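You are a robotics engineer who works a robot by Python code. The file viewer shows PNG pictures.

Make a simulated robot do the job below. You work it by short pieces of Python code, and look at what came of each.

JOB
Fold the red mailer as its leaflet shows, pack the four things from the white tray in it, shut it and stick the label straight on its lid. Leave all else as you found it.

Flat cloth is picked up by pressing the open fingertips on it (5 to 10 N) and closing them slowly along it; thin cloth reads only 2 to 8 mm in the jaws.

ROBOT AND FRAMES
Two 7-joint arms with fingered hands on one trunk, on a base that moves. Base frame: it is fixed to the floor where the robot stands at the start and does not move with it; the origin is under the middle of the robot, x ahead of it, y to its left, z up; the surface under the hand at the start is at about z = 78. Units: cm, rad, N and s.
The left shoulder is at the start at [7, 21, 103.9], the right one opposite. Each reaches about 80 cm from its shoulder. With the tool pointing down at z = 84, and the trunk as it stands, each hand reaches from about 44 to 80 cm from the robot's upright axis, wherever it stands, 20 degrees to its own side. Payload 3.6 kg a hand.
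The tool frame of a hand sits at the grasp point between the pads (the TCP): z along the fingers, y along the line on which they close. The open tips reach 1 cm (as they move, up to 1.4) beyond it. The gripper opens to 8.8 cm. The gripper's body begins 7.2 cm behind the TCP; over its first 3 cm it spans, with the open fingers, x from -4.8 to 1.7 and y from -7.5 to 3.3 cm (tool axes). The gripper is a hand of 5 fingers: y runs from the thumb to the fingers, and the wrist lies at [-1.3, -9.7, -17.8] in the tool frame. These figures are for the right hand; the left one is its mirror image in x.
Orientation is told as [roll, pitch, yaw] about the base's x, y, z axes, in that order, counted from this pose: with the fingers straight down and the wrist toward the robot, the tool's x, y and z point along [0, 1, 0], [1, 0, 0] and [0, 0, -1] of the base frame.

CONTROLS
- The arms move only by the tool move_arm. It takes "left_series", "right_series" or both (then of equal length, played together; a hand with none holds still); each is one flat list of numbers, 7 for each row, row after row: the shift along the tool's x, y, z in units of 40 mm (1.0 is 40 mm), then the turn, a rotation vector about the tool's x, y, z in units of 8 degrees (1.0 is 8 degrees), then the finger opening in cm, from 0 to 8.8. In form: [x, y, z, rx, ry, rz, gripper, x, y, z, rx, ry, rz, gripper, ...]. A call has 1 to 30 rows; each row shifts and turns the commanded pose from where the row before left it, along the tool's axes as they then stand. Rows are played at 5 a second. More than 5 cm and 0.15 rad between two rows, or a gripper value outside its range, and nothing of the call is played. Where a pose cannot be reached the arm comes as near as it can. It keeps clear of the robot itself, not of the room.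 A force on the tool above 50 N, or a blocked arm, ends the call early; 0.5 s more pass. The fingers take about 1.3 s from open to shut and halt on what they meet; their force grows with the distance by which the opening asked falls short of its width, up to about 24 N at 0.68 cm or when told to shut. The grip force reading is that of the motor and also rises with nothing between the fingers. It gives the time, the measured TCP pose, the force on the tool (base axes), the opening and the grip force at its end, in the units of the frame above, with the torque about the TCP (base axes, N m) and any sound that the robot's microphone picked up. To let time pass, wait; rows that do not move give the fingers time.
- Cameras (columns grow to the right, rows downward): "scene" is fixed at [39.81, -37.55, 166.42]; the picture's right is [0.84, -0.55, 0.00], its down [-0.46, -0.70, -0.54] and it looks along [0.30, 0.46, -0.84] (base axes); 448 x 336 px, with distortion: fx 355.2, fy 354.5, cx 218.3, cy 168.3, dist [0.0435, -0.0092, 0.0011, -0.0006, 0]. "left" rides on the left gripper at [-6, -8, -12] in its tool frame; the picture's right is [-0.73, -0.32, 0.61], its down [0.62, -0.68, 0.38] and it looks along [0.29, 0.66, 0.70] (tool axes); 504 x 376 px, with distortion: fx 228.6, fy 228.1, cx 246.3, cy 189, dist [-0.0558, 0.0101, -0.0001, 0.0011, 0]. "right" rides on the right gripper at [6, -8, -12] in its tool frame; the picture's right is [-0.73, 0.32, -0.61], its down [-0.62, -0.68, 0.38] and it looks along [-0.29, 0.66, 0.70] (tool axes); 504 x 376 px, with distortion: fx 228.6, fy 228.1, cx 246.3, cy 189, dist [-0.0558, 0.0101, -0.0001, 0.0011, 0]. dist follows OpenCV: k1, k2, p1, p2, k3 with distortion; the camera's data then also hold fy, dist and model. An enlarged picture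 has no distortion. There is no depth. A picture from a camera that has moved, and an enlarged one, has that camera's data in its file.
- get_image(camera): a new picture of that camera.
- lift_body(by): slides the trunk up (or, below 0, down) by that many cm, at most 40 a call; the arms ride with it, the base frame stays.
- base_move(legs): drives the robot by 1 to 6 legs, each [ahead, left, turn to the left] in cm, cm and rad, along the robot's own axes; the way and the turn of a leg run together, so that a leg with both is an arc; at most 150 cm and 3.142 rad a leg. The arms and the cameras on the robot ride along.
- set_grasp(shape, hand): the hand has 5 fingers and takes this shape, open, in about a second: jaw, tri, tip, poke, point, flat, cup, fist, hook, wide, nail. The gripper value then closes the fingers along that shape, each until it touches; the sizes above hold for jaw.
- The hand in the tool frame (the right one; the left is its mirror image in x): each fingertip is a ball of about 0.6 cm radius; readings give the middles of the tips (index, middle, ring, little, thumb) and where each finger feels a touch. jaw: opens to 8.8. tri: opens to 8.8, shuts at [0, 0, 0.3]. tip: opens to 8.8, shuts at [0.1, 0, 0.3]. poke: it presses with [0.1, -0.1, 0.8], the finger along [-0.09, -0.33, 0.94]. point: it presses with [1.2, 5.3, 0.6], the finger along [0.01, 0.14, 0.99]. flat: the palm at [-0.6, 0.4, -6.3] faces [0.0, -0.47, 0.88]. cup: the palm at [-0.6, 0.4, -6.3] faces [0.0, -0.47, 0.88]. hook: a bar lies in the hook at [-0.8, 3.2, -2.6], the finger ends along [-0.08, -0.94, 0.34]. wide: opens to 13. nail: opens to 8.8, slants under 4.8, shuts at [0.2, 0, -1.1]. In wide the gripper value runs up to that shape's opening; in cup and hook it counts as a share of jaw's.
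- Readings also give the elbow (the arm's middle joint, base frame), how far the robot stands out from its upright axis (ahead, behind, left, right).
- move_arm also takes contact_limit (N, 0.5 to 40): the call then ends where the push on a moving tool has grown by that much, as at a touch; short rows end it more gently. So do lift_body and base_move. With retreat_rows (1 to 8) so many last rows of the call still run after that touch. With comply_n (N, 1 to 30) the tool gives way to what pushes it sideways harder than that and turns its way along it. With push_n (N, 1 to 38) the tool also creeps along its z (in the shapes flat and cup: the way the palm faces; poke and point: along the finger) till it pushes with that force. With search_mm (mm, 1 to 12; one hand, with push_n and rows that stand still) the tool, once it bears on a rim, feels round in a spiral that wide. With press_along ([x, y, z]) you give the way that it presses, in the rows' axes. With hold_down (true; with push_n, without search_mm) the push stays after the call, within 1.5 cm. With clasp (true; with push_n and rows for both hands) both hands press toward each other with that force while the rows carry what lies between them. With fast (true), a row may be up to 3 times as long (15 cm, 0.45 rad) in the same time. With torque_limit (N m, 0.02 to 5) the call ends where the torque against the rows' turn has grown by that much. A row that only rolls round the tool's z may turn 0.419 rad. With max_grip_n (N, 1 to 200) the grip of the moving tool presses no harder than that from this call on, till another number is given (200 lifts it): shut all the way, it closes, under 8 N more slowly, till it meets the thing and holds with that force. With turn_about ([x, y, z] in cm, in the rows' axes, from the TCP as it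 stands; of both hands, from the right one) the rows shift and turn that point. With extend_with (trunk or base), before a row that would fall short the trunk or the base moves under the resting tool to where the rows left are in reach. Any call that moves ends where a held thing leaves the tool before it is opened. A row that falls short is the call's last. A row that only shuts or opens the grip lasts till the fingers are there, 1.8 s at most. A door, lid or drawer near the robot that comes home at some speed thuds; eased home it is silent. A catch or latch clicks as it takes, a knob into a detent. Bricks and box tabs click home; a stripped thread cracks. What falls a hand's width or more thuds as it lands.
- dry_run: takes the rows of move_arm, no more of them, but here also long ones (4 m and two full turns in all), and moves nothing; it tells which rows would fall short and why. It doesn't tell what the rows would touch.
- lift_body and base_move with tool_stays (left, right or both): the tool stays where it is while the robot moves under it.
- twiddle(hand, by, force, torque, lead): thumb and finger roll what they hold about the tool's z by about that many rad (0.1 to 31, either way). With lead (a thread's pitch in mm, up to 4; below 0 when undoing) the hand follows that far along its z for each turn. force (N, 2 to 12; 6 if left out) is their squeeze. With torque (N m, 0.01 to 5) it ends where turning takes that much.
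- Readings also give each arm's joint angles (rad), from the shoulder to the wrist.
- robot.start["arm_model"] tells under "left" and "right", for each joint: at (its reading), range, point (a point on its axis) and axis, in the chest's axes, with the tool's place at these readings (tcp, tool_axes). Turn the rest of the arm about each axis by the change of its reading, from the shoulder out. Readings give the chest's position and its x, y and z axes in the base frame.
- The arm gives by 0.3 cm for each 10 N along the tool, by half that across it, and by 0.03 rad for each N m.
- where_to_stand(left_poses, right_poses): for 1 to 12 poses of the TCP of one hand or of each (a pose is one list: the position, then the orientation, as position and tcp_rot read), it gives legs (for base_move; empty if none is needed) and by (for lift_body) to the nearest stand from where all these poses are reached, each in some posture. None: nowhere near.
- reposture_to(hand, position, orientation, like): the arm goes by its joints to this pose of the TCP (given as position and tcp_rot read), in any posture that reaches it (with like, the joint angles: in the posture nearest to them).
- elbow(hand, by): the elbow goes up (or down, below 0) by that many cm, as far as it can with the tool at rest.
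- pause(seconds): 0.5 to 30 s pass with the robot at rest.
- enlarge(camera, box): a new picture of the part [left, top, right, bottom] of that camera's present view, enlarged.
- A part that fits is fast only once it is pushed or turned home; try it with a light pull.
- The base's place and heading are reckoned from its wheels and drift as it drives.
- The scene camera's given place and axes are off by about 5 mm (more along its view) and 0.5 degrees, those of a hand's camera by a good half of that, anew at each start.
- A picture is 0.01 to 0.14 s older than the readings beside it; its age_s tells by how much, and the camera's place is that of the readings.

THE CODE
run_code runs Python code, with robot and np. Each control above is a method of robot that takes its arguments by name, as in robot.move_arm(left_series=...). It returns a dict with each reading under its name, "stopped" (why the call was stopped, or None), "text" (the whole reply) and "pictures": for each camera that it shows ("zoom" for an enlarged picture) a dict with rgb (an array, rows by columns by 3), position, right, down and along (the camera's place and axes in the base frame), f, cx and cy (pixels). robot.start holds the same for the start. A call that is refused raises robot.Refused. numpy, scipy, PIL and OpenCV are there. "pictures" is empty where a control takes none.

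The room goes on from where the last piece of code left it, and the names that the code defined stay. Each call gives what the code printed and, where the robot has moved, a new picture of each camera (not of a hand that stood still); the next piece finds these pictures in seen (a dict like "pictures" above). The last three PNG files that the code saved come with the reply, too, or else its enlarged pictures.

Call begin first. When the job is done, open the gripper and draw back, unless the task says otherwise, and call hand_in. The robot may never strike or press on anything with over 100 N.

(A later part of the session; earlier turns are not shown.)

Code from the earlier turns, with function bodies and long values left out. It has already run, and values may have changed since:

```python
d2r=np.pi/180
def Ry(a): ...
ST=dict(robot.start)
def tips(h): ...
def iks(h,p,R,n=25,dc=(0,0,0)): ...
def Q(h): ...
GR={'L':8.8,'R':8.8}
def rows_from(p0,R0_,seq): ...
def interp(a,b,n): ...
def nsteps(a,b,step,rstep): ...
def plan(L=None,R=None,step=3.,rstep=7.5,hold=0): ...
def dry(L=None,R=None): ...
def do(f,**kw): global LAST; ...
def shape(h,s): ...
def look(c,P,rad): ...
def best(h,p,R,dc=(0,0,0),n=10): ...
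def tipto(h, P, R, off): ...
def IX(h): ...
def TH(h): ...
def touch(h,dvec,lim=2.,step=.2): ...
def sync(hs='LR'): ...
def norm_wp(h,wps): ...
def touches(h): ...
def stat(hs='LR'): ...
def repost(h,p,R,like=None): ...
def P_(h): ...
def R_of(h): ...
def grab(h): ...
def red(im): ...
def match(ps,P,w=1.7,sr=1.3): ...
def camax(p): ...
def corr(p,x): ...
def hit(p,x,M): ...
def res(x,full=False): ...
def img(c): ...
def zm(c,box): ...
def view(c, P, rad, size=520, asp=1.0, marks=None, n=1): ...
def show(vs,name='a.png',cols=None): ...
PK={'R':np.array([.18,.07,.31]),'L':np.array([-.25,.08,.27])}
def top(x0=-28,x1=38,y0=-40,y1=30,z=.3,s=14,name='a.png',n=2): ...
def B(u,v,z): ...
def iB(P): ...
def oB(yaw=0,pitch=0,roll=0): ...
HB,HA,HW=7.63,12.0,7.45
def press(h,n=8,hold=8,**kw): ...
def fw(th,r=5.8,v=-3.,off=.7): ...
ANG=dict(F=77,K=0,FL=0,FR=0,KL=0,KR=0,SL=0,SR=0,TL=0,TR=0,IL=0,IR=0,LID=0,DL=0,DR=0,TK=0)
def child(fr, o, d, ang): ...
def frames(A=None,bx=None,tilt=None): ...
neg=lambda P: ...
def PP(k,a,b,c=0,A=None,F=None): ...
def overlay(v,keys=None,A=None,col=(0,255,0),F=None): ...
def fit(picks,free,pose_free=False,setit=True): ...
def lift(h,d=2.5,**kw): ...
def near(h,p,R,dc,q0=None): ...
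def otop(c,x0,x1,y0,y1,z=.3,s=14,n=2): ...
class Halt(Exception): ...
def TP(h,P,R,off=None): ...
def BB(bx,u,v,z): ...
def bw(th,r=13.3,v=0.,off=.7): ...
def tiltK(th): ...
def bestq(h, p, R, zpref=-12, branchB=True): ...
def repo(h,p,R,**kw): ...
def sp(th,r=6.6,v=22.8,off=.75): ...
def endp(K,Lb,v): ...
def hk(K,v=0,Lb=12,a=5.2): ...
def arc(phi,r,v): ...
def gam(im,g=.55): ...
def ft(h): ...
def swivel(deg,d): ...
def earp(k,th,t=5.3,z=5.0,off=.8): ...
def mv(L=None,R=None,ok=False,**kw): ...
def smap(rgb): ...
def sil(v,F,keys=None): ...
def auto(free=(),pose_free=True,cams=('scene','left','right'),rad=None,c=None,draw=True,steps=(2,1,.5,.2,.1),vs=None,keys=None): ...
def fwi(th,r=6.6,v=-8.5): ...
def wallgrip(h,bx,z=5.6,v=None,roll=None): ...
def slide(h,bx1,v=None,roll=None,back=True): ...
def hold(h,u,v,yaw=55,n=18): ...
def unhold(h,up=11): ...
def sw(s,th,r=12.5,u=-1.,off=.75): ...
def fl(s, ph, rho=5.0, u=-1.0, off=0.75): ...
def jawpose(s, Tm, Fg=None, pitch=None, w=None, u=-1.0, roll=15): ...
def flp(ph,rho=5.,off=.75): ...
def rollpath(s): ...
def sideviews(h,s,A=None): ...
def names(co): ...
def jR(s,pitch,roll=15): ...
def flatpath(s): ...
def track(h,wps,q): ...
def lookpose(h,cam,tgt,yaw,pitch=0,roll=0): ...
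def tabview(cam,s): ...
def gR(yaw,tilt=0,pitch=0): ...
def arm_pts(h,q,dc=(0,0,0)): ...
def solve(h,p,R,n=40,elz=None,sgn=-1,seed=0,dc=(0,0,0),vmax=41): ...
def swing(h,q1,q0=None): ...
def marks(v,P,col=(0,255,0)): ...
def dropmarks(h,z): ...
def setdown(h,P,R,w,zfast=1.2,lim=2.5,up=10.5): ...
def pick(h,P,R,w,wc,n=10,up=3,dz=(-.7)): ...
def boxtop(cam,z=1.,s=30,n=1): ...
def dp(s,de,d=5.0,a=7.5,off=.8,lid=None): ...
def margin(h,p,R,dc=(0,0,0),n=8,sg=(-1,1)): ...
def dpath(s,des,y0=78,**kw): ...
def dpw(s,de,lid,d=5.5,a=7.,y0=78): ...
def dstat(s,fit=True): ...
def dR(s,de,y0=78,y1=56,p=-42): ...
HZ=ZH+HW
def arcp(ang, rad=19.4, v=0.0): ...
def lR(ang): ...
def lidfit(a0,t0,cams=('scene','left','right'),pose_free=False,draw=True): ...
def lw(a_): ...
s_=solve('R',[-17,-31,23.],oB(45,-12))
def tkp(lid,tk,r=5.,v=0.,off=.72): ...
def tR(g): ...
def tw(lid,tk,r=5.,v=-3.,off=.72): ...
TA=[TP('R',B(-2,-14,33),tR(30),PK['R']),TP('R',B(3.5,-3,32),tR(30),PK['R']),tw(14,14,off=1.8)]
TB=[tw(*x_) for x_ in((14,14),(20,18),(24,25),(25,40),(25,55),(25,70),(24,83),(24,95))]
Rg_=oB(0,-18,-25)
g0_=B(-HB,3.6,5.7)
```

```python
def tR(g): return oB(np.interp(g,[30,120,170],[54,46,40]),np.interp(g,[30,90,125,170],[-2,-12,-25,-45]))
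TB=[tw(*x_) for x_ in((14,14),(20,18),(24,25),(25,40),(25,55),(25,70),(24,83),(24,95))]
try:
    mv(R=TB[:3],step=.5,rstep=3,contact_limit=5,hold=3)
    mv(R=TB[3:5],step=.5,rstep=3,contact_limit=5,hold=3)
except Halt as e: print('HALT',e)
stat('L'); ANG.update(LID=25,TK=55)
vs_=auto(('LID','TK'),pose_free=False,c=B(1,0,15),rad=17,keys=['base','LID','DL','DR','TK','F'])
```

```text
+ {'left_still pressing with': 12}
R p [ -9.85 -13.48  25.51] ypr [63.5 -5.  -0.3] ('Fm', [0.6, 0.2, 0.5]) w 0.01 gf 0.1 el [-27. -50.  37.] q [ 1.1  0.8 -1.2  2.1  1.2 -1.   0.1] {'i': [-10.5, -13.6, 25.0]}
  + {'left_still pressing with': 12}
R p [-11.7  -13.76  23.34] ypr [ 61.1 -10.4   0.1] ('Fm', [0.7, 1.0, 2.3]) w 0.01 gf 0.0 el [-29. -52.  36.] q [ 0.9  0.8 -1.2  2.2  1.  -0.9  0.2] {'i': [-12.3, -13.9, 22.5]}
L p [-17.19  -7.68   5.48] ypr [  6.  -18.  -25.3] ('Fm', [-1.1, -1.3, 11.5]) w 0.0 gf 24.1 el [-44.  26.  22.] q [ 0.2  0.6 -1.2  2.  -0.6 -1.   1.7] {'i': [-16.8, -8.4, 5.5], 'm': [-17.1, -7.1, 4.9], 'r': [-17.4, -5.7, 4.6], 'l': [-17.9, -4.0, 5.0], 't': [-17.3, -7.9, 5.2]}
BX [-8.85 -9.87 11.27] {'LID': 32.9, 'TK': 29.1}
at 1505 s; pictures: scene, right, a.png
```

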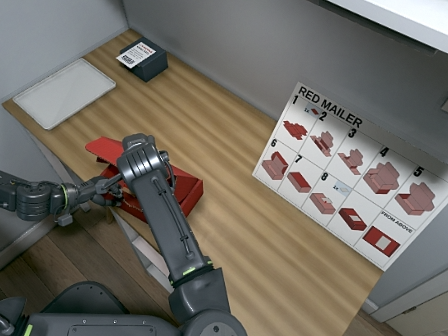

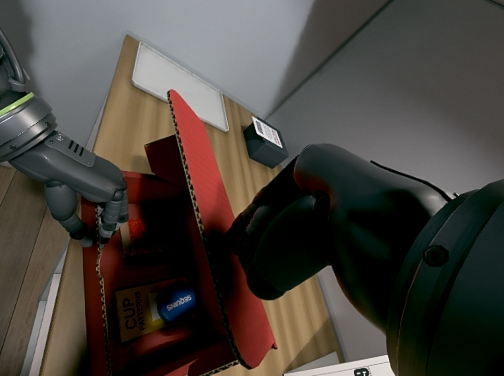

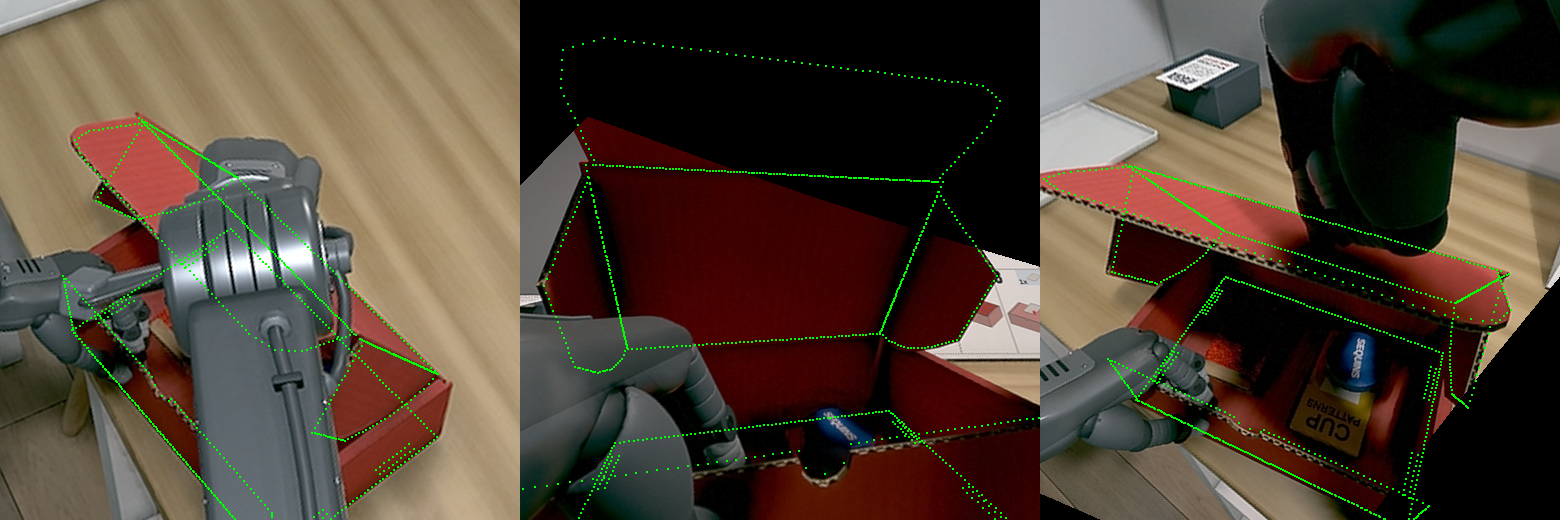

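```python
va_=[view('scene',B(4,-11.3,8.5),4.5,size=520),view('right',B(3,11.3,8.5),5,size=520),view('left',B(4,-11.3,8.5),4.5,size=520)]
sync('R')
try: mv(R=[(P_('R')+[1.5,0,3],None),(P_('R')+[1.5,0,6.5],None)],step=.7,contact_limit=5,hold=2)
except Halt as e: print('HALT',e)
ANG.update(LID=22,TK=20)
vs_=auto(('LID','TK'),pose_free=False,c=B(1,0,15),rad=17,draw=False)
show([{**x_,'rgb':gam(x_['rgb'],.6)} for x_ in va_]+[overlay({**x_,'rgb':gam(x_['rgb'],.8)},['LID','TK','DL','DR']) for x_ in vs_],'a.png',3)
```

```text
+ {'left_still pressing with': 12}
R p [-10.21 -13.7   29.73] ypr [ 61.1 -10.4  -0.1] ('Fm', [0.3, 0.1, 0.4]) w 0.01 gf 0.0 el [-27. -51.  38.] q [ 1.1  0.8 -1.1  2.1  1.2 -1.   0.2] 
BX [-8.85 -9.87 11.27] {'LID': 16.3, 'TK': 21.1}
at 1508 s; pictures: scene, right, a.png
```

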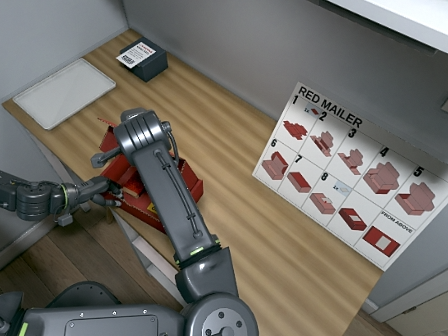

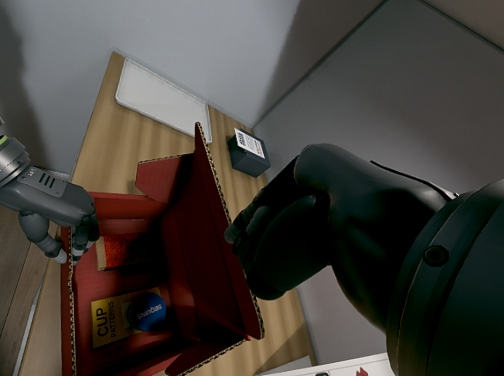

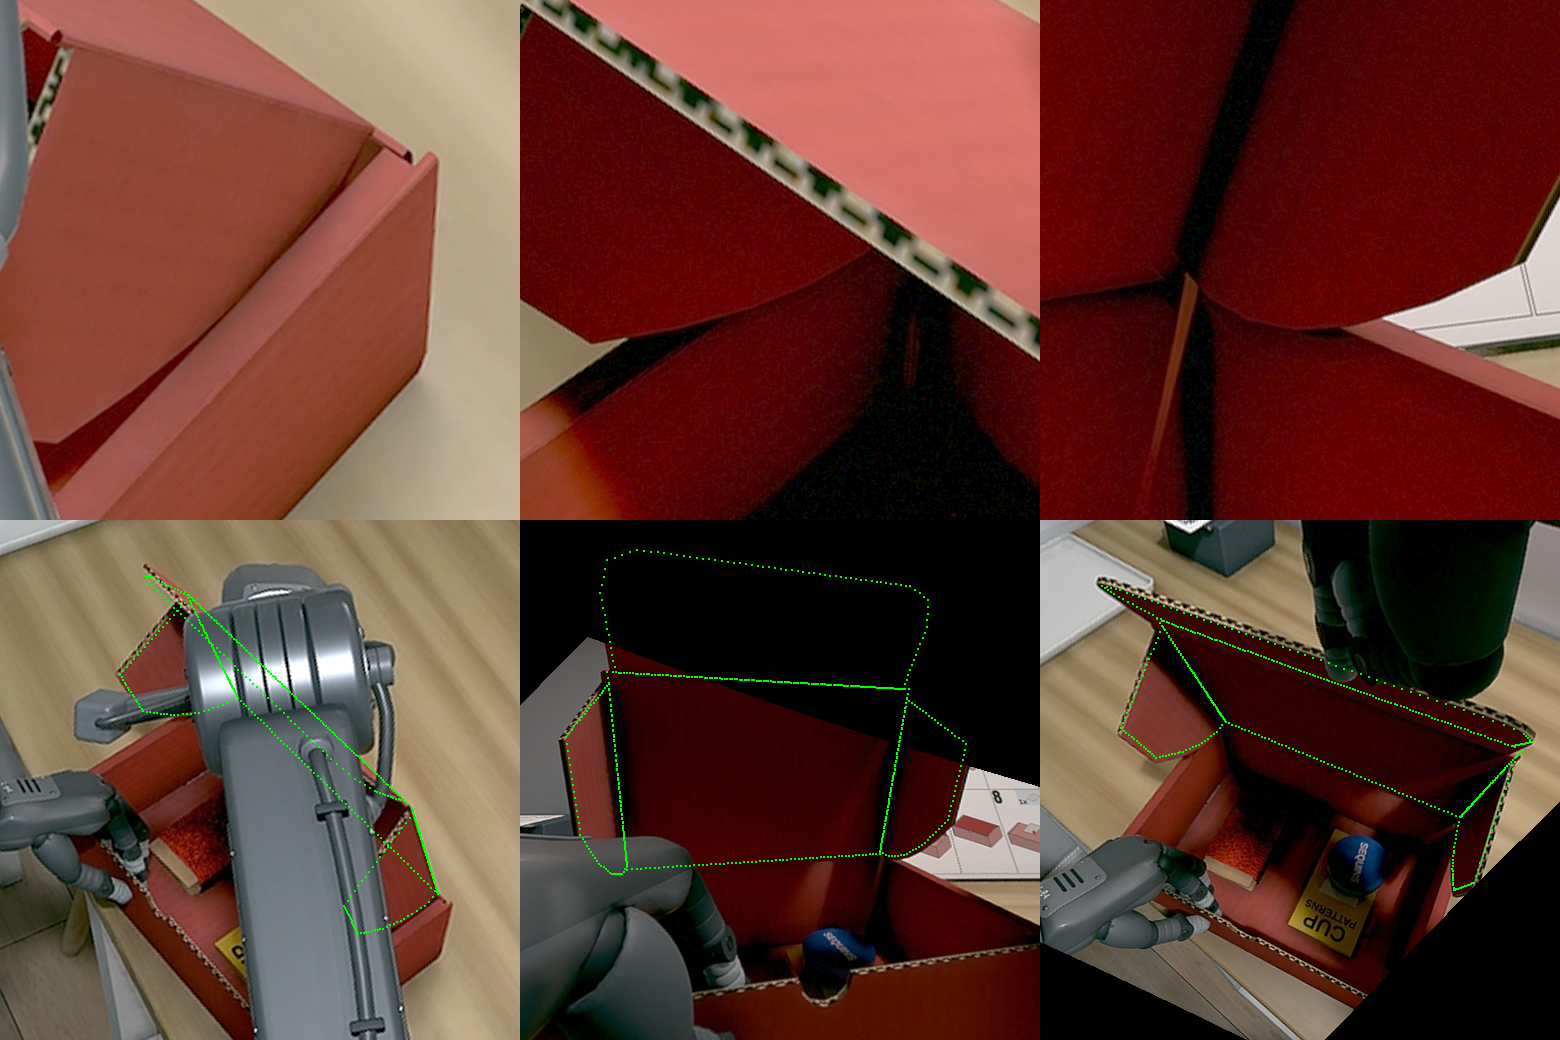

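```python
def tstat():
    t=iB(tips('R')[0]); l=ANG['LID']*d2r; c=np.array([HB-14.85*np.sin(l),HZ+14.85*np.cos(l)]); d=t[[0,2]]-c; g=(ANG['LID']+ANG['TK'])*d2r
    print('tip',np.round(t,2),'r',round(-d[0]*np.sin(g)+d[1]*np.cos(g),2),'off',round(d[0]*np.cos(g)+d[1]*np.sin(g),2))
try:
    mv(R=[tw(16,20,5.8,off=1.8),tw(16,20,5.8),tw(24,24,5.9),tw(29,31,6.0)],step=.5,rstep=3,contact_limit=5,hold=2)
    mv(R=[tw(31,42,6.0),tw(31,54,5.8)],step=.4,rstep=3,contact_limit=5,hold=3)
except Halt as e: print('HALT',e)
ANG.update(LID=32,TK=50)
vs_=auto(('LID','TK'),pose_free=False,c=B(0,0,15),rad=17,keys=['base','LID','DL','DR','TK','F']); tstat()
```

```text
+ {'left_still pressing with': 12}
R p [-12.3  -13.92  24.46] ypr [62.7 -7.  -0.3] ('Fm', [1.6, -0.1, 1.5]) w 0.01 gf 0.0 el [-29. -52.  37.] q [ 1.   0.8 -1.2  2.2  1.1 -1.   0.2] {'i': [-12.6, -13.5, 23.7]}
  + {'left_still pressing with': 12}
R p [-13.73 -13.97  21.84] ypr [ 60.3 -10.9   0.1] ('Fm', [0.2, 0.0, 1.5]) w 0.01 gf 0.1 el [-31. -53.  35.] q [ 0.9  0.9 -1.2  2.2  1.  -0.9  0.3] {'i': [-14.0, -13.8, 21.1]}
BX [-8.85 -9.87 11.27] {'LID': 39.3, 'TK': 28.6}
tip [-5.63 -2.79 21.56] r 4.43 off 0.67
at 1518 s; pictures: scene, right, a.png
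```

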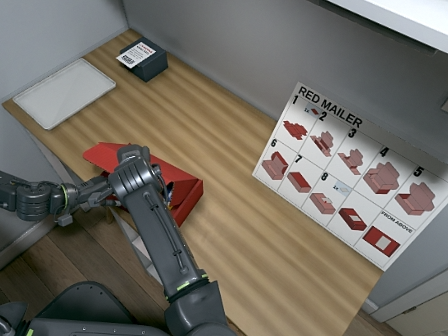

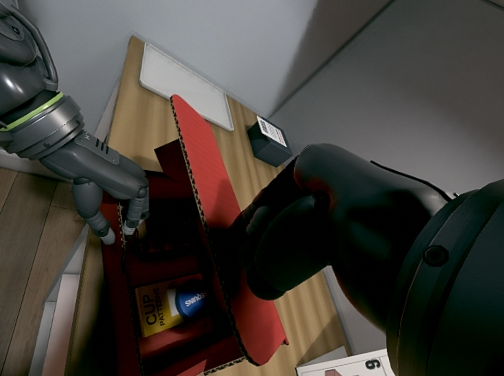

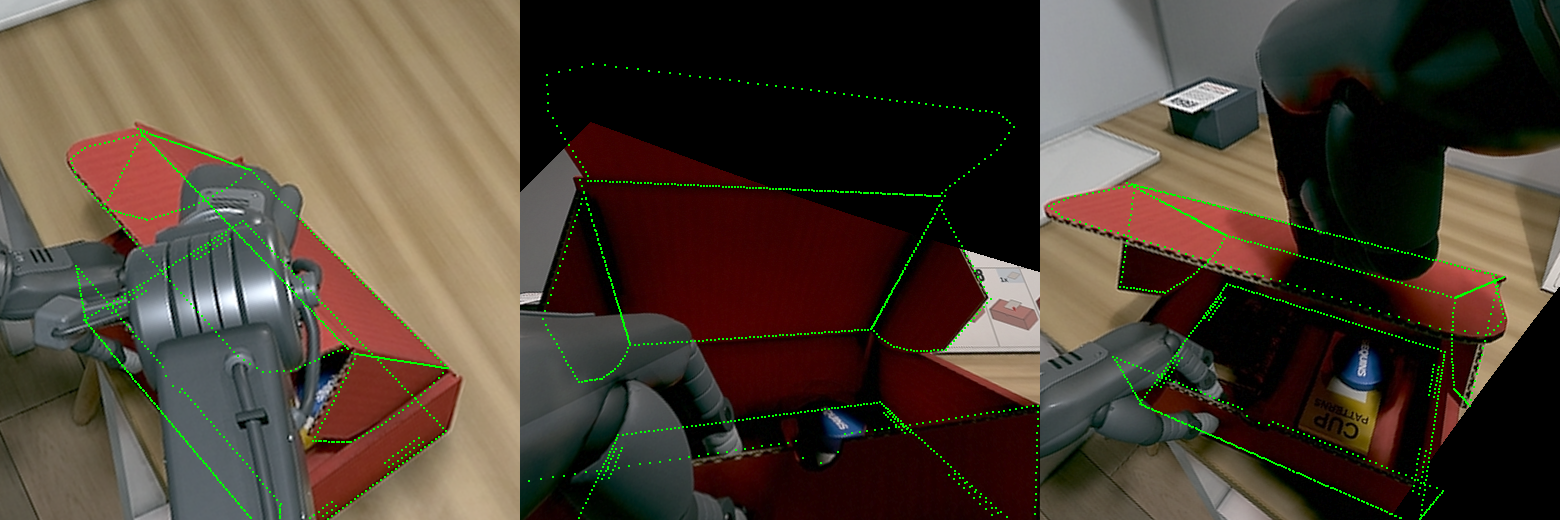

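```python
sync('R')
try: mv(R=[(P_('R')+[1.5,-.5,4],None),(P_('R')+[-1,-1.5,7.5],None)],step=.8,contact_limit=5,hold=2)
except Halt as e: print('HALT',e)
ANG.update(LID=26,TK=21)
vs_=auto(('LID','TK'),pose_free=False,c=B(0,0,15),rad=17,keys=['base','LID','DL','DR','TK','F'])
print('edge',np.round(iB(PP('TK',6.85,0)),2)); print(np.round([iB(t_) for t_ in tips('R')],1)); stat('L')
```

```text
+ {'left_still pressing with': 12}
R p [-14.68 -15.51  29.33] ypr [ 60.3 -10.9   0.1] ('Fm', [-0.1, 0.6, 0.1]) w 0.01 gf 0.0 el [-30. -54.  39.] q [ 1.   0.9 -1.1  2.3  1.2 -1.   0.3] 
BX [-8.85 -9.87 11.27] {'LID': 24.9, 'TK': 13.9}
edge [-2.84 -0.   26.62]
[[-6.9 -4.1 29. ]
 [-7.  -5.7 33. ]
 [-6.2 -6.8 33.8]
 [-5.6 -7.8 34.1]
 [-7.9 -4.8 32.7]]
L p [-17.14  -7.75   5.38] ypr [  6.1 -18.  -25.3] ('Fm', [-0.4, -0.4, 12.9]) w 0.0 gf 23.6 el [-44.  26.  21.] q [ 0.2  0.6 -1.2  2.  -0.6 -1.   1.7] {'i': [-16.9, -8.3, 5.5], 'm': [-17.1, -7.0, 4.8], 'r': [-17.4, -5.8, 4.5], 'l': [-17.7, -4.2, 4.9], 't': [-17.2, -7.9, 5.1]}
at 1522 s; pictures: scene, right, a.png
```

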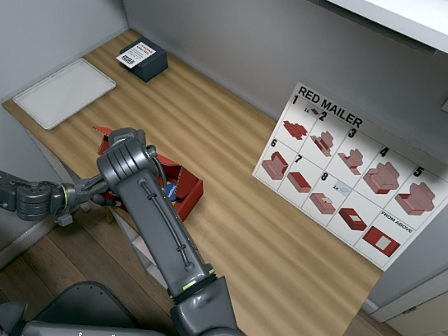

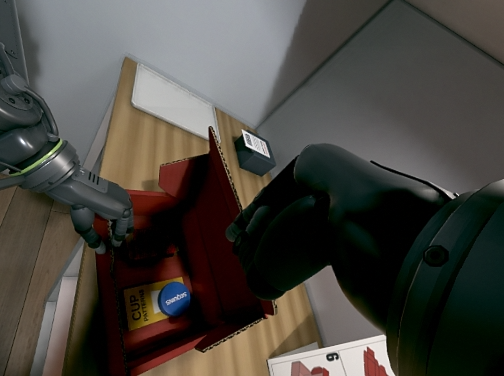

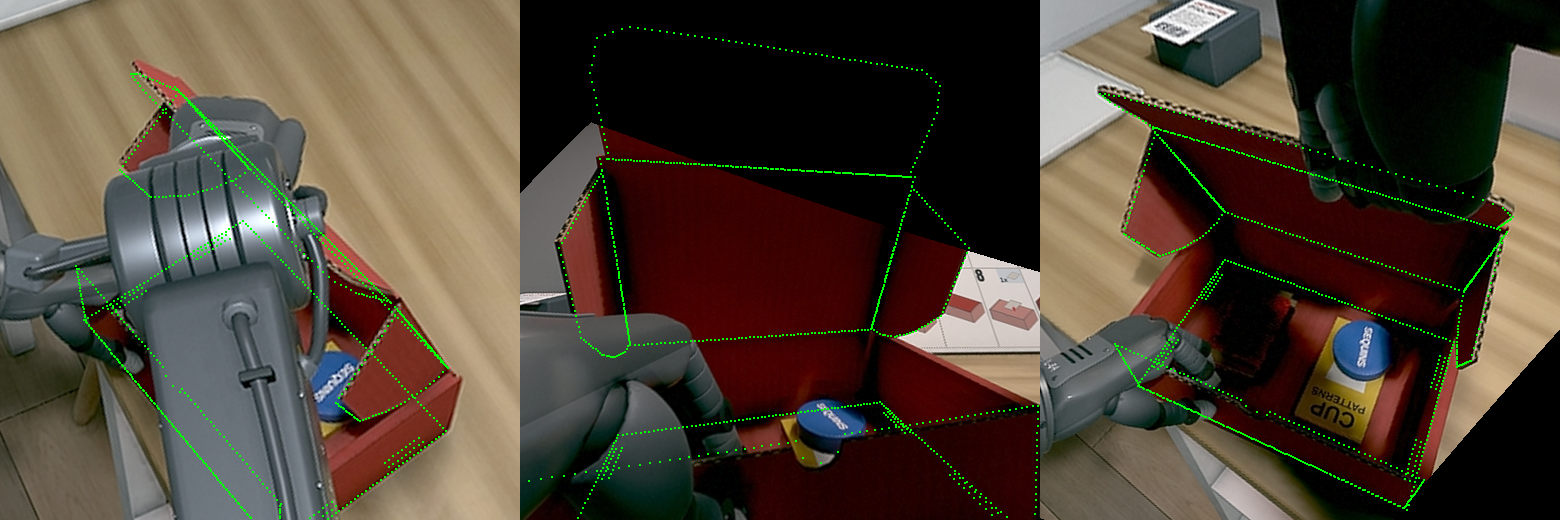

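```python
Rv_=oB(46,-8)
def ew(lid,tk,du=1.55,dz=2.4,v=-4.5):
    e=iB(PP('TK',6.85,0,A={'LID':lid,'TK':tk})); return TP('R',B(e[0]-du,v,e[2]-dz),Rv_,PK['R'])
try:
    mv(R=[ew(25,14,2.1,-1.5),ew(25,14,2.1,2.4),ew(30,20,1.9),ew(32,28,1.7)],step=.45,rstep=3,contact_limit=6,hold=2)
    mv(R=[ew(31,38),ew(30,48)],step=.3,rstep=3,contact_limit=7,hold=3)
except Halt as e: print('HALT',e)
ANG.update(LID=31,TK=42)
vs_=auto(('LID','TK'),pose_free=False,c=B(0,0,15),rad=17,keys=['base','LID','DL','DR','TK','F'])
print('edge',np.round(iB(PP('TK',6.85,0)),2)); print(np.round([iB(t_) for t_ in tips('R')],1))
```

```text
+ {'left_still pressing with': 12}
R p [-15.53 -16.06  21.78] ypr [57.1 -8.2 -0.3] ('Fm', [0.8, -0.1, 2.5]) w 0.01 gf 0.0 el [-32. -54.  36.] q [ 0.9  0.9 -1.2  2.3  0.9 -0.9  0.4] {'m': [-13.5, -14.8, 24.1]}
  + {'left_still pressing with': 12}
R p [-15.75 -16.19  20.07] ypr [57.1 -8.4 -0.5] ('Fm', [-1.4, -0.4, 3.5]) w 0.01 gf 0.1 el [-33. -54.  35.] q [ 0.8  0.9 -1.2  2.3  0.8 -0.9  0.3] {'m': [-13.9, -15.2, 22.3]}
BX [-8.85 -9.87 11.27] {'LID': 27.2, 'TK': 54.4}
edge [-5.87 -0.   22.02]
[[-8.  -4.6 19.8]
 [-8.2 -6.  23.8]
 [-7.4 -7.1 24.6]
 [-6.9 -8.1 25. ]
 [-9.  -5.  23.5]]
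at 1530 s; pictures: scene, right, a.png
```

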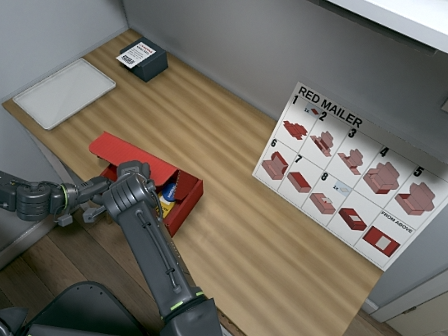

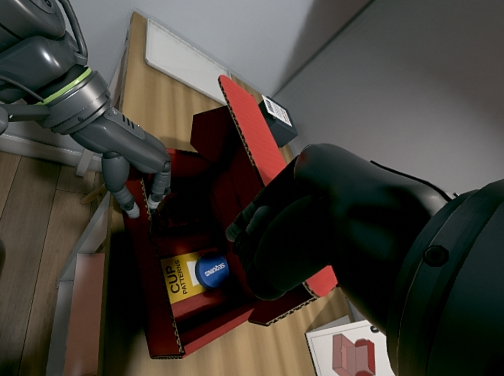

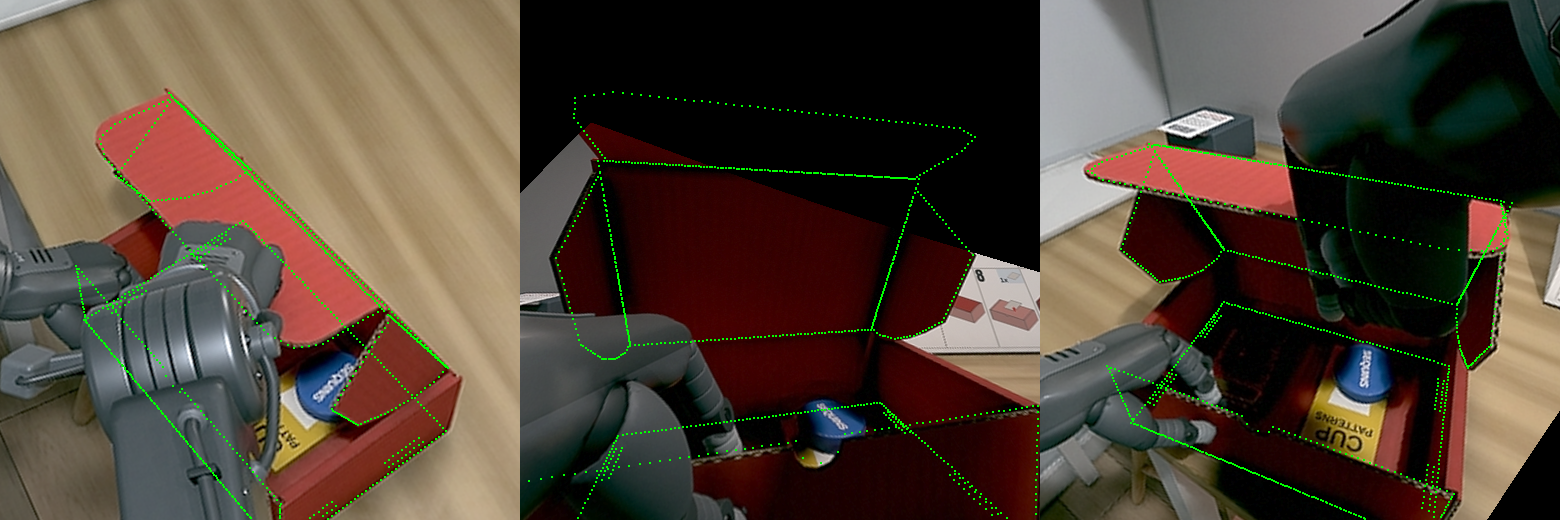

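```python
try:
    mv(R=[ew(27,66,2.0,2.25),ew(26,79,2.0,2.25),ew(25,91,2.0,2.25)],step=.35,rstep=3,contact_limit=7,hold=4)
    ANG.update(LID=25,TK=91)
    va_=auto(('LID','TK'),pose_free=False,c=B(0,0,15),rad=17,draw=False); A1_=dict(ANG)
    mv(R=[ew(26,75,2.2,2.25),ew(27,55,2.8,1.5),ew(27,50,4,-2)],step=.6,rstep=3,contact_limit=7,hold=3)
except Halt as e: print('HALT',e)
ANG.update(LID=25,TK=64)
vs_=auto(('LID','TK'),pose_free=False,c=B(0,0,15),rad=17,draw=False)
k_=['base','LID','DL','DR','TK','F']
show([overlay(x_,k_,A=A1_) for x_ in va_]+[overlay(x_,k_) for x_ in vs_],'a.png',3)
```

```text
+ {'left_still pressing with': 12}
R p [-14.44 -15.92  16.46] ypr [57.1 -8.4 -0.3] ('Fm', [-1.7, -1.0, 2.7]) w 0.01 gf 0.0 el [-33. -53.  33.] q [ 0.8  0.9 -1.2  2.2  0.8 -0.8  0.3] {'m': [-12.3, -14.4, 18.8], 'r': [-11.2, -15.9, 19.0]}
BX [-8.85 -9.87 11.27] {'LID': 27.2, 'TK': 83.0}
  + {'left_still pressing with': 12}
R p [-17.51 -16.36  24.98] ypr [57.2 -8.2 -0.3] ('Fm', [-0.0, 0.1, -0.0]) w 0.01 gf 0.0 el [-32. -55.  37.] q [ 0.9  1.  -1.1  2.4  0.9 -1.   0.4] 
BX [-8.85 -9.87 11.27] {'LID': 23.5, 'TK': 57.5}
at 1538 s; pictures: scene, right, a.png
```

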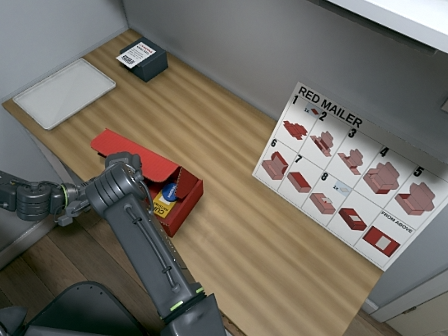

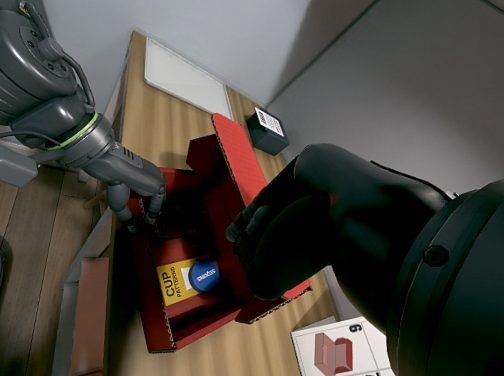

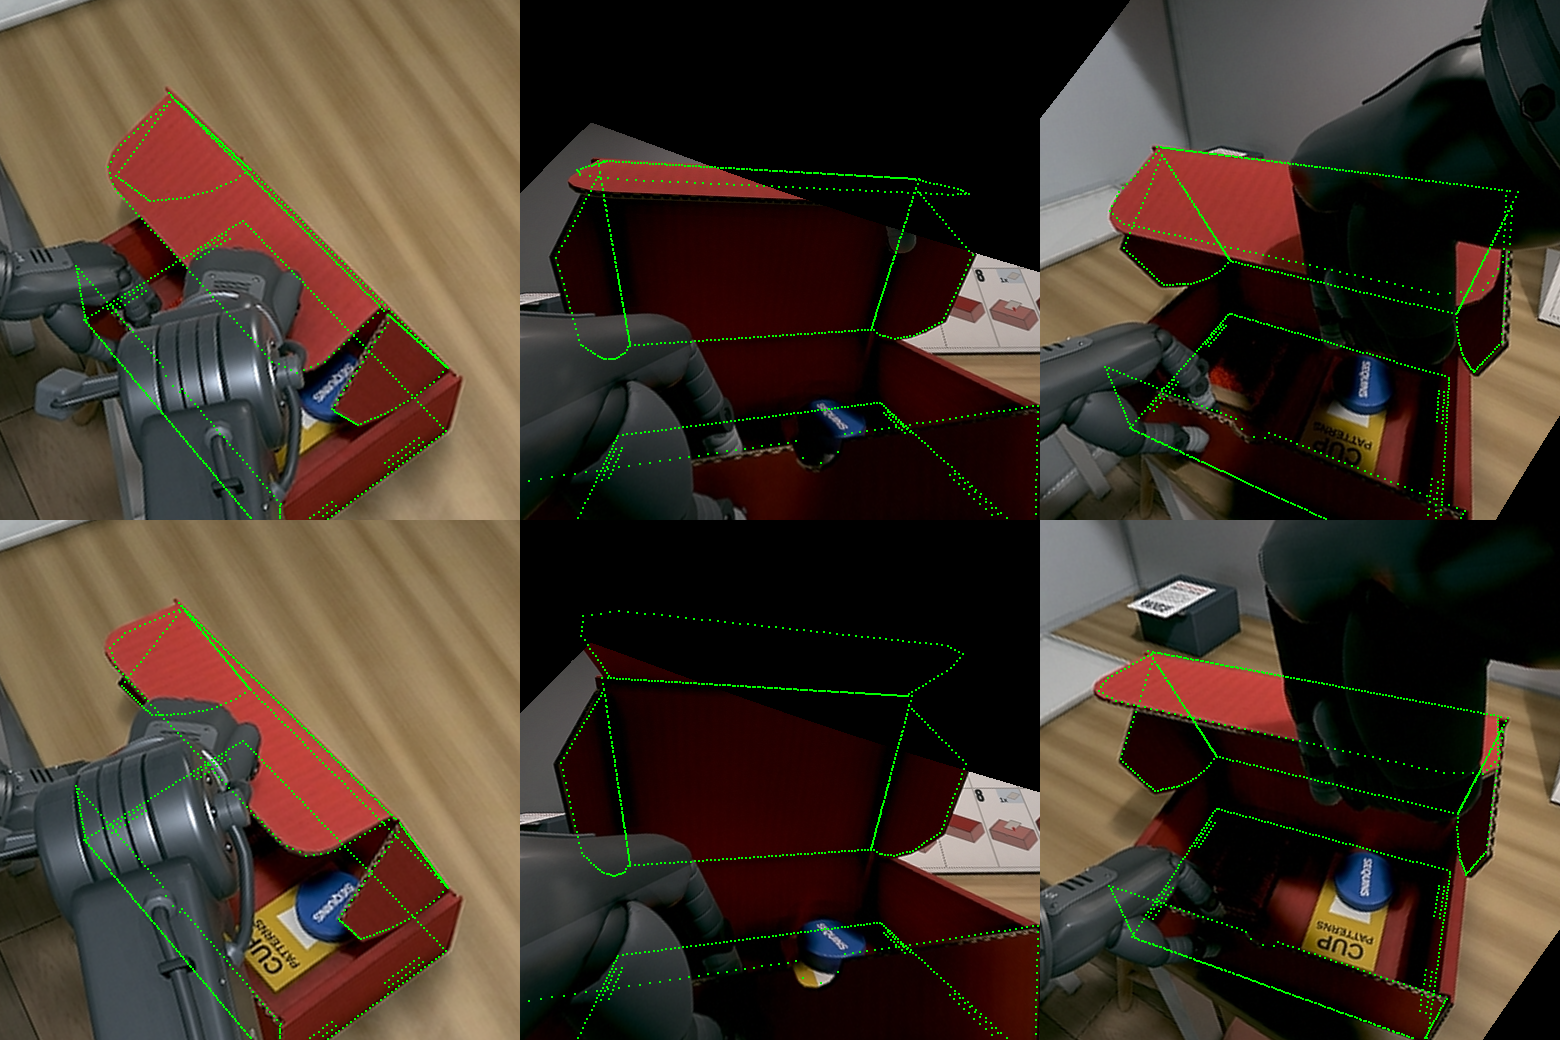

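```python
sync('L')
try:
    mv(L=(P_('L')+[0,0,.3],None,3.6),hold=5,quiet=True); sync('L')
    mv(L=[(P_('L')+[0,0,4],None,3.6),(B(-13,8,12),None,3.6),(B(-10,21,15),oB(-45,-20,-5),3.6)],step=1.5,rstep=6,contact_limit=4)
except Halt as e: print('HALT',e)
shape('L','flat'); shape('L','fist'); shape('L','poke'); GR['L']=0; sync('L'); print(ST['left_fingertips'])
vs_=auto(('LID','TK'),c=B(0,0,13),rad=18,keys=['base','LID','DL','DR','TK','F'])
```

```text
L p [-22.79   8.75  15.04] ypr [-33.5 -20.   -4.8] ('F', [-0.6, 0.6, -0.2]) w 3.63 gf 0.1 el [-47.  41.  43.] q [ 0.2  1.5 -1.1  2.4 -0.4 -0.4  1.5] 
[[-0.18, 0.54, 0.44], [0.68, -0.28, -3.45], [2.06, -0.62, -4.39], [3.15, -0.73, -4.6], [-0.9, 0.2, -3.22]]
BX [-8.85 -9.81 11.27] {'LID': 23.5, 'TK': 58.3}
at 1553 s; pictures: scene, left, a.png
```

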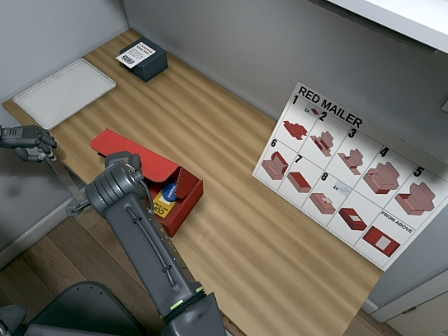

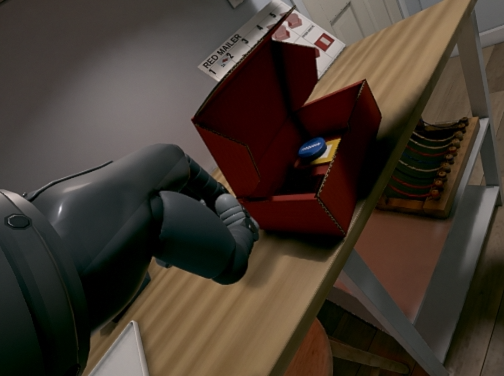

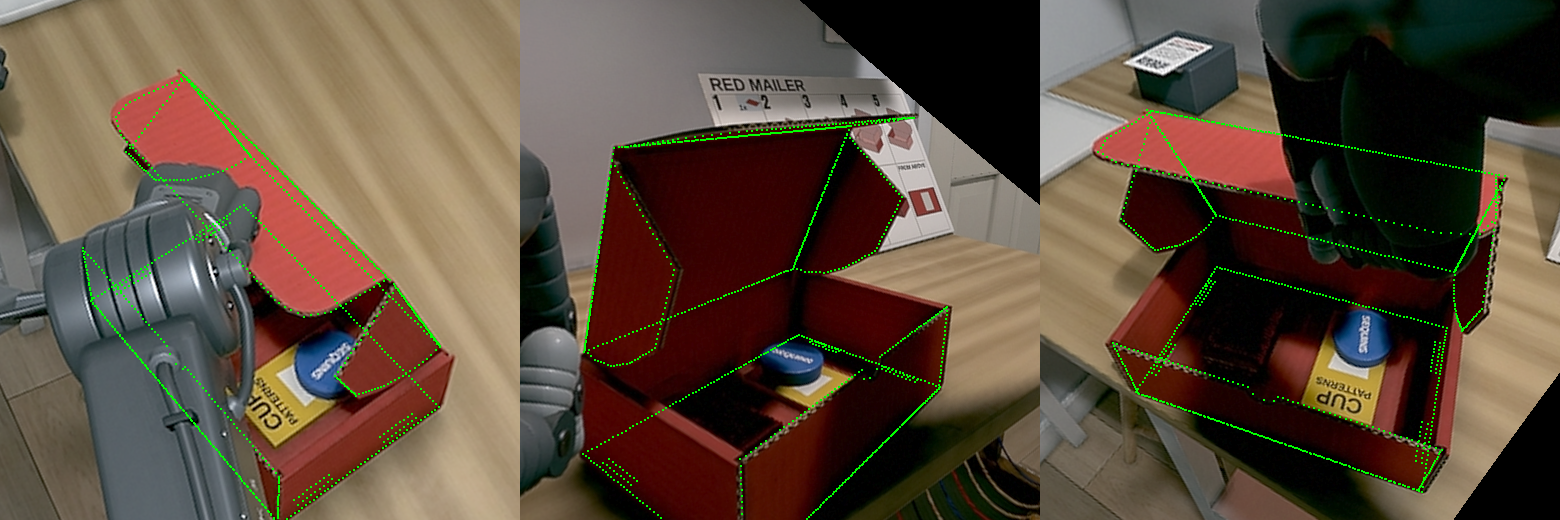

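```python
def pR(lid): return oB(np.interp(lid,[24,70],[44,38]),np.interp(lid,[24,70],[-10,-25]))
def pw(lid,tk,r=2.4,v=-1.,off=.72): return TP('R',tkp(lid,tk,r,v,off),pR(lid),PK['R'])
PA=[pw(23.5,58,off=2.5),pw(23.5,58),pw(32,64),pw(42,65)]; PB=[pw(52,64),pw(61,64),pw(68,64)]
dry(R=PA+PB)
try:
    mv(R=PA,step=.6,rstep=3,contact_limit=5.5,hold=2)
    mv(R=PB,step=.6,rstep=3,contact_limit=5.5,hold=4)
except Halt as e: print('HALT',e)
ANG.update(LID=67,TK=63)
vs_=auto(('LID','TK'),c=B(0,0,9),rad=17,keys=['base','LID','DL','DR','TK','F']); tstat()
```

```text
every row is in reach
right fingertips at the last pose, as now bent (base frame): [[43.2, 9.3, 90.3], [43.1, 6.9, 94.1], [44.1, 5.9, 94.5], [44.9, 5.1, 94.9], [42.1, 7.6, 93.6]]
R p [-13.4  -12.02  19.32] ypr [ 52.9 -16.2  -0.2] ('Fm', [-1.1, 0.3, 2.2]) w 0.01 gf 0.1 el [-32. -51.  32.] q [ 0.7  0.8 -1.2  2.2  0.6 -0.8  0.5] {'i': [-13.0, -11.9, 18.7]}
R p [-16.84 -12.74  12.7 ] ypr [ 49.7 -24.5  -0.2] ('Fm', [-0.9, 0.1, 1.6]) w 0.01 gf 0.1 el [-40. -52.  27.] q [ 0.3  0.8 -1.1  2.2  0.2 -0.6  0.6] {'i': [-16.3, -12.5, 12.1]}
BX [-8.22 -9.65 11.81] {'LID': 62.9, 'TK': 63.7}
tip [-9.24 -1.13 12.48] r 4.15 off 0.52
at 1567 s; pictures: scene, right, a.png
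```

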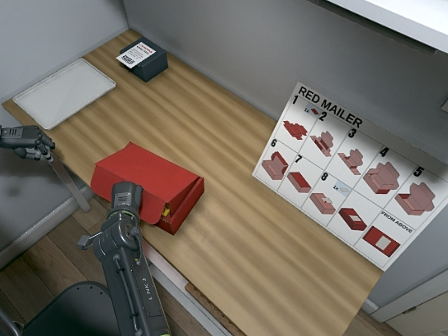

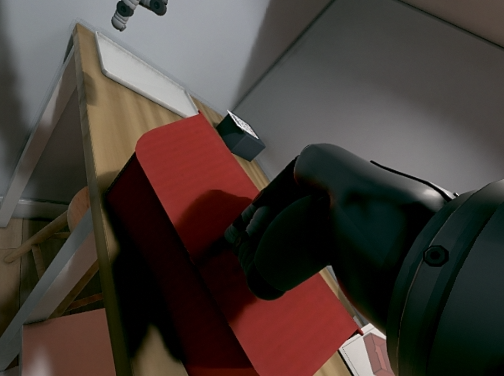

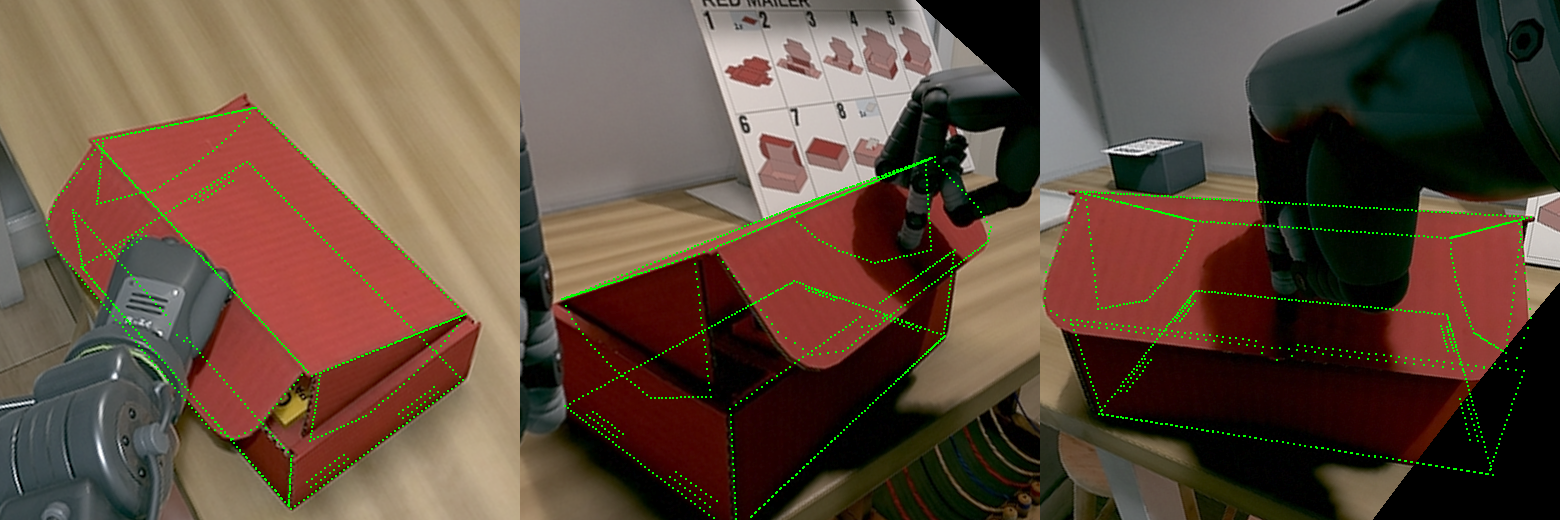

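```python
Rk_=oB(-85,-12)@Ry(-10)
KA=[TP('L',B(0,22,17),oB(-70,-15),PK['L']),TP('L',B(10,12,14),Rk_,PK['L']),TP('L',B(10.2,.5,11),Rk_,PK['L']),TP('L',B(10,.5,6.6),Rk_,PK['L'])]
KB=TP('L',B(8.3,.5,6.6),Rk_,PK['L'])
t_=dry(L=KA+[KB]); stat('L')
```

```text
every row is in reach
left fingertips at the last pose, as now bent (base frame): [[57.9, 18.4, 84.5], [58.7, 20.2, 88.4], [59.8, 21.3, 88.6], [60.6, 22.1, 88.9], [57.7, 19.5, 88.1]]
L p [-22.81   8.77  15.07] ypr [-33.4 -20.2  -4.8] ('Fm', [0.0, -0.1, -0.0]) w 0.0 gf 0.0 el [-47.  41.  42.] q [ 0.2  1.5 -1.1  2.4 -0.4 -0.4  1.5]
at 1567 s; pictures: scene
```

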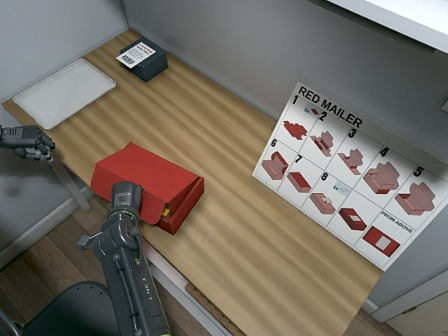

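```python
try:
    mv(L=KA[:3],step=2,rstep=6,contact_limit=4,quiet=True)
    mv(L=KA[3],step=1,contact_limit=3,hold=1)
    print(np.round([iB(t_) for t_ in tips('L')],2))
    mv(L=TP('L',B(8.45,.5,6.6),Rk_,PK['L']),step=.3,contact_limit=2,hold=2,ok=True)
except Halt as e: print('HALT',e)
print(np.round([iB(t_) for t_ in tips('L')],2)); stat('R')
show([overlay({**x_,'rgb':gam(x_['rgb'],.7)},['LID','K']) for x_ in(view('scene',B(7,0,8),6),view('left',B(7.6,0,7),5),view('right',B(-7,0,9),6))],'a.png',3)
```

```text
L p [ 1.78 -7.    6.61] ypr [-73.4 -12.2 -10.3] ('F', [0.4, -1.2, -0.5]) w 0.0 gf 0.1 el [-23.  17.  33.] q [ 1.1  0.3 -1.5  0.8  2.3 -0.9 -1.3] 
[[10.04  0.55  6.45]
 [11.72  1.76 10.22]
 [13.09  2.24 10.54]
 [14.26  2.63 10.84]
 [10.35  1.62  9.97]]
  + {'stopped in row 6 (left hand)': "the force on the tool changed by as much as was asked; the commanded pose now lies on the row's line, as far along as the tool got"}
  STOP: stopped in row 6 (left hand): the force on the tool changed by as much as was asked; the commanded pose now lies on the row's line, as far along as the tool got
L p [ 0.61 -7.19  6.78] ypr [-73.4 -12.2 -10.3] ('F', [-0.2, -0.1, -0.2]) w 0.0 gf 0.1 el [-22.  19.  34.] q [ 1.1  0.3 -1.6  0.9  2.3 -0.8 -1.2] 
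[[ 8.85  0.6   6.62]
 [10.53  1.82 10.39]
 [11.9   2.3  10.71]
 [13.08  2.69 11.01]
 [ 9.16  1.68 10.14]]
R p [-16.86 -12.85  12.61] ypr [ 49.7 -24.5  -0.2] ('F', [-0.8, -0.4, 1.0]) w 0.01 gf 0.1 el [-40. -52.  27.] q [ 0.3  0.8 -1.1  2.2  0.2 -0.6  0.6] {'i': [-16.1, -12.4, 12.1]}
at 1587 s; pictures: scene, left, a.png
```

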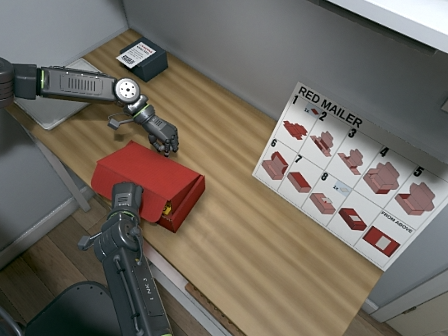

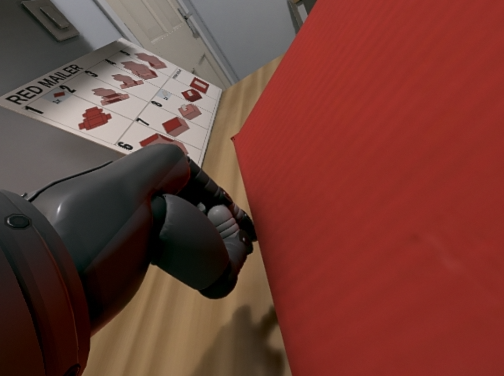

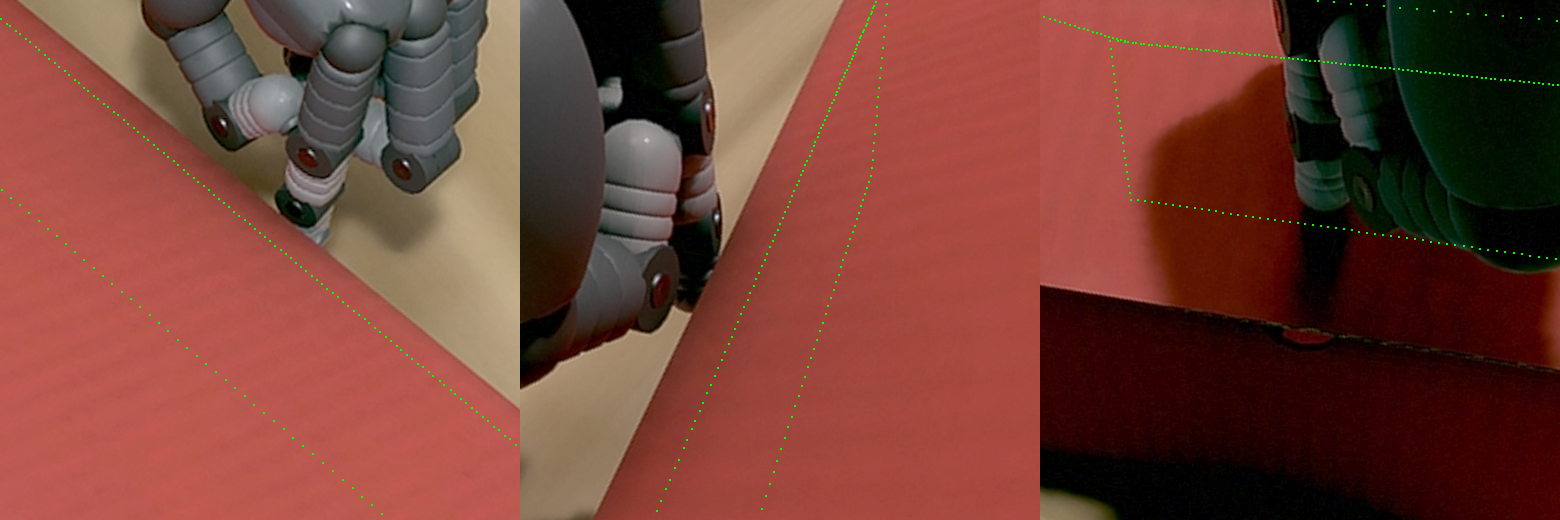

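```python
ANG.update(LID=63,TK=67)
vs_=auto(('LID','TK'),c=B(0,0,9),rad=16,draw=False,cams=('scene','right')); tstat()
def qR(g): return oB(np.interp(g,[128,165],[38,34]),np.interp(g,[128,165],[-25,-42]))
def qw(lid,tk,r=4.5,v=0.,off=.68): return TP('R',tkp(lid,tk,r,v,off),qR(lid+tk),PK['R'])
QA=[qw(61,75,4.45,-.8),qw(58,86,4.5,-.3),qw(56.5,95,4.5,0)]
dry(R=QA+[qw(56,104),qw(62,105),qw(68,104)])
try:
    mv(R=QA,step=.3,rstep=2.5,contact_limit=6,hold=3)
except Halt as e: print('HALT',e)
stat('L'); ANG.update(LID=57,TK=94)
vs_=auto(('LID','TK'),c=B(-1,0,9),rad=16,keys=['base','LID','DR','TK','F'],cams=('scene','right')); tstat()
```

```text
BX [-7.57 -9.46 11.66] {'LID': 63.4, 'TK': 57.1}
tip [-9.7  -1.07 12.45] r 4.49 off 0.35
every row is in reach
right fingertips at the last pose, as now bent (base frame): [[44.9, 11.2, 87.2], [44.0, 7.9, 90.0], [45.0, 6.7, 90.3], [45.6, 5.8, 90.5], [43.2, 8.8, 89.7]]
R p [-15.01 -11.5   12.66] ypr [ 47.4 -36.1  -0.2] ('Fm', [-5.3, -2.3, 2.4]) w 0.01 gf 0.0 el [-43. -50.  24.] q [ 0.2  0.7 -0.9  2.1 -0.1 -0.3  0.7] {'i': [-14.2, -11.1, 12.3]}
L p [ 0.72 -7.27  6.61] ypr [-73.3 -12.1 -10.1] ('Fm', [4.4, 1.8, 0.0]) w 0.0 gf 0.1 el [-23.  19.  34.] q [ 1.1  0.3 -1.6  0.9  2.3 -0.8 -1.3] {'i': [0.3, -7.6, 6.5]}
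BX [-7.26 -9.27 11.22] {'LID': 61.8, 'TK': 80.5}
tip [-7.92 -0.3  12.56] r 3.27 off 0.58
at 1590 s; pictures: scene, right, a.png
```

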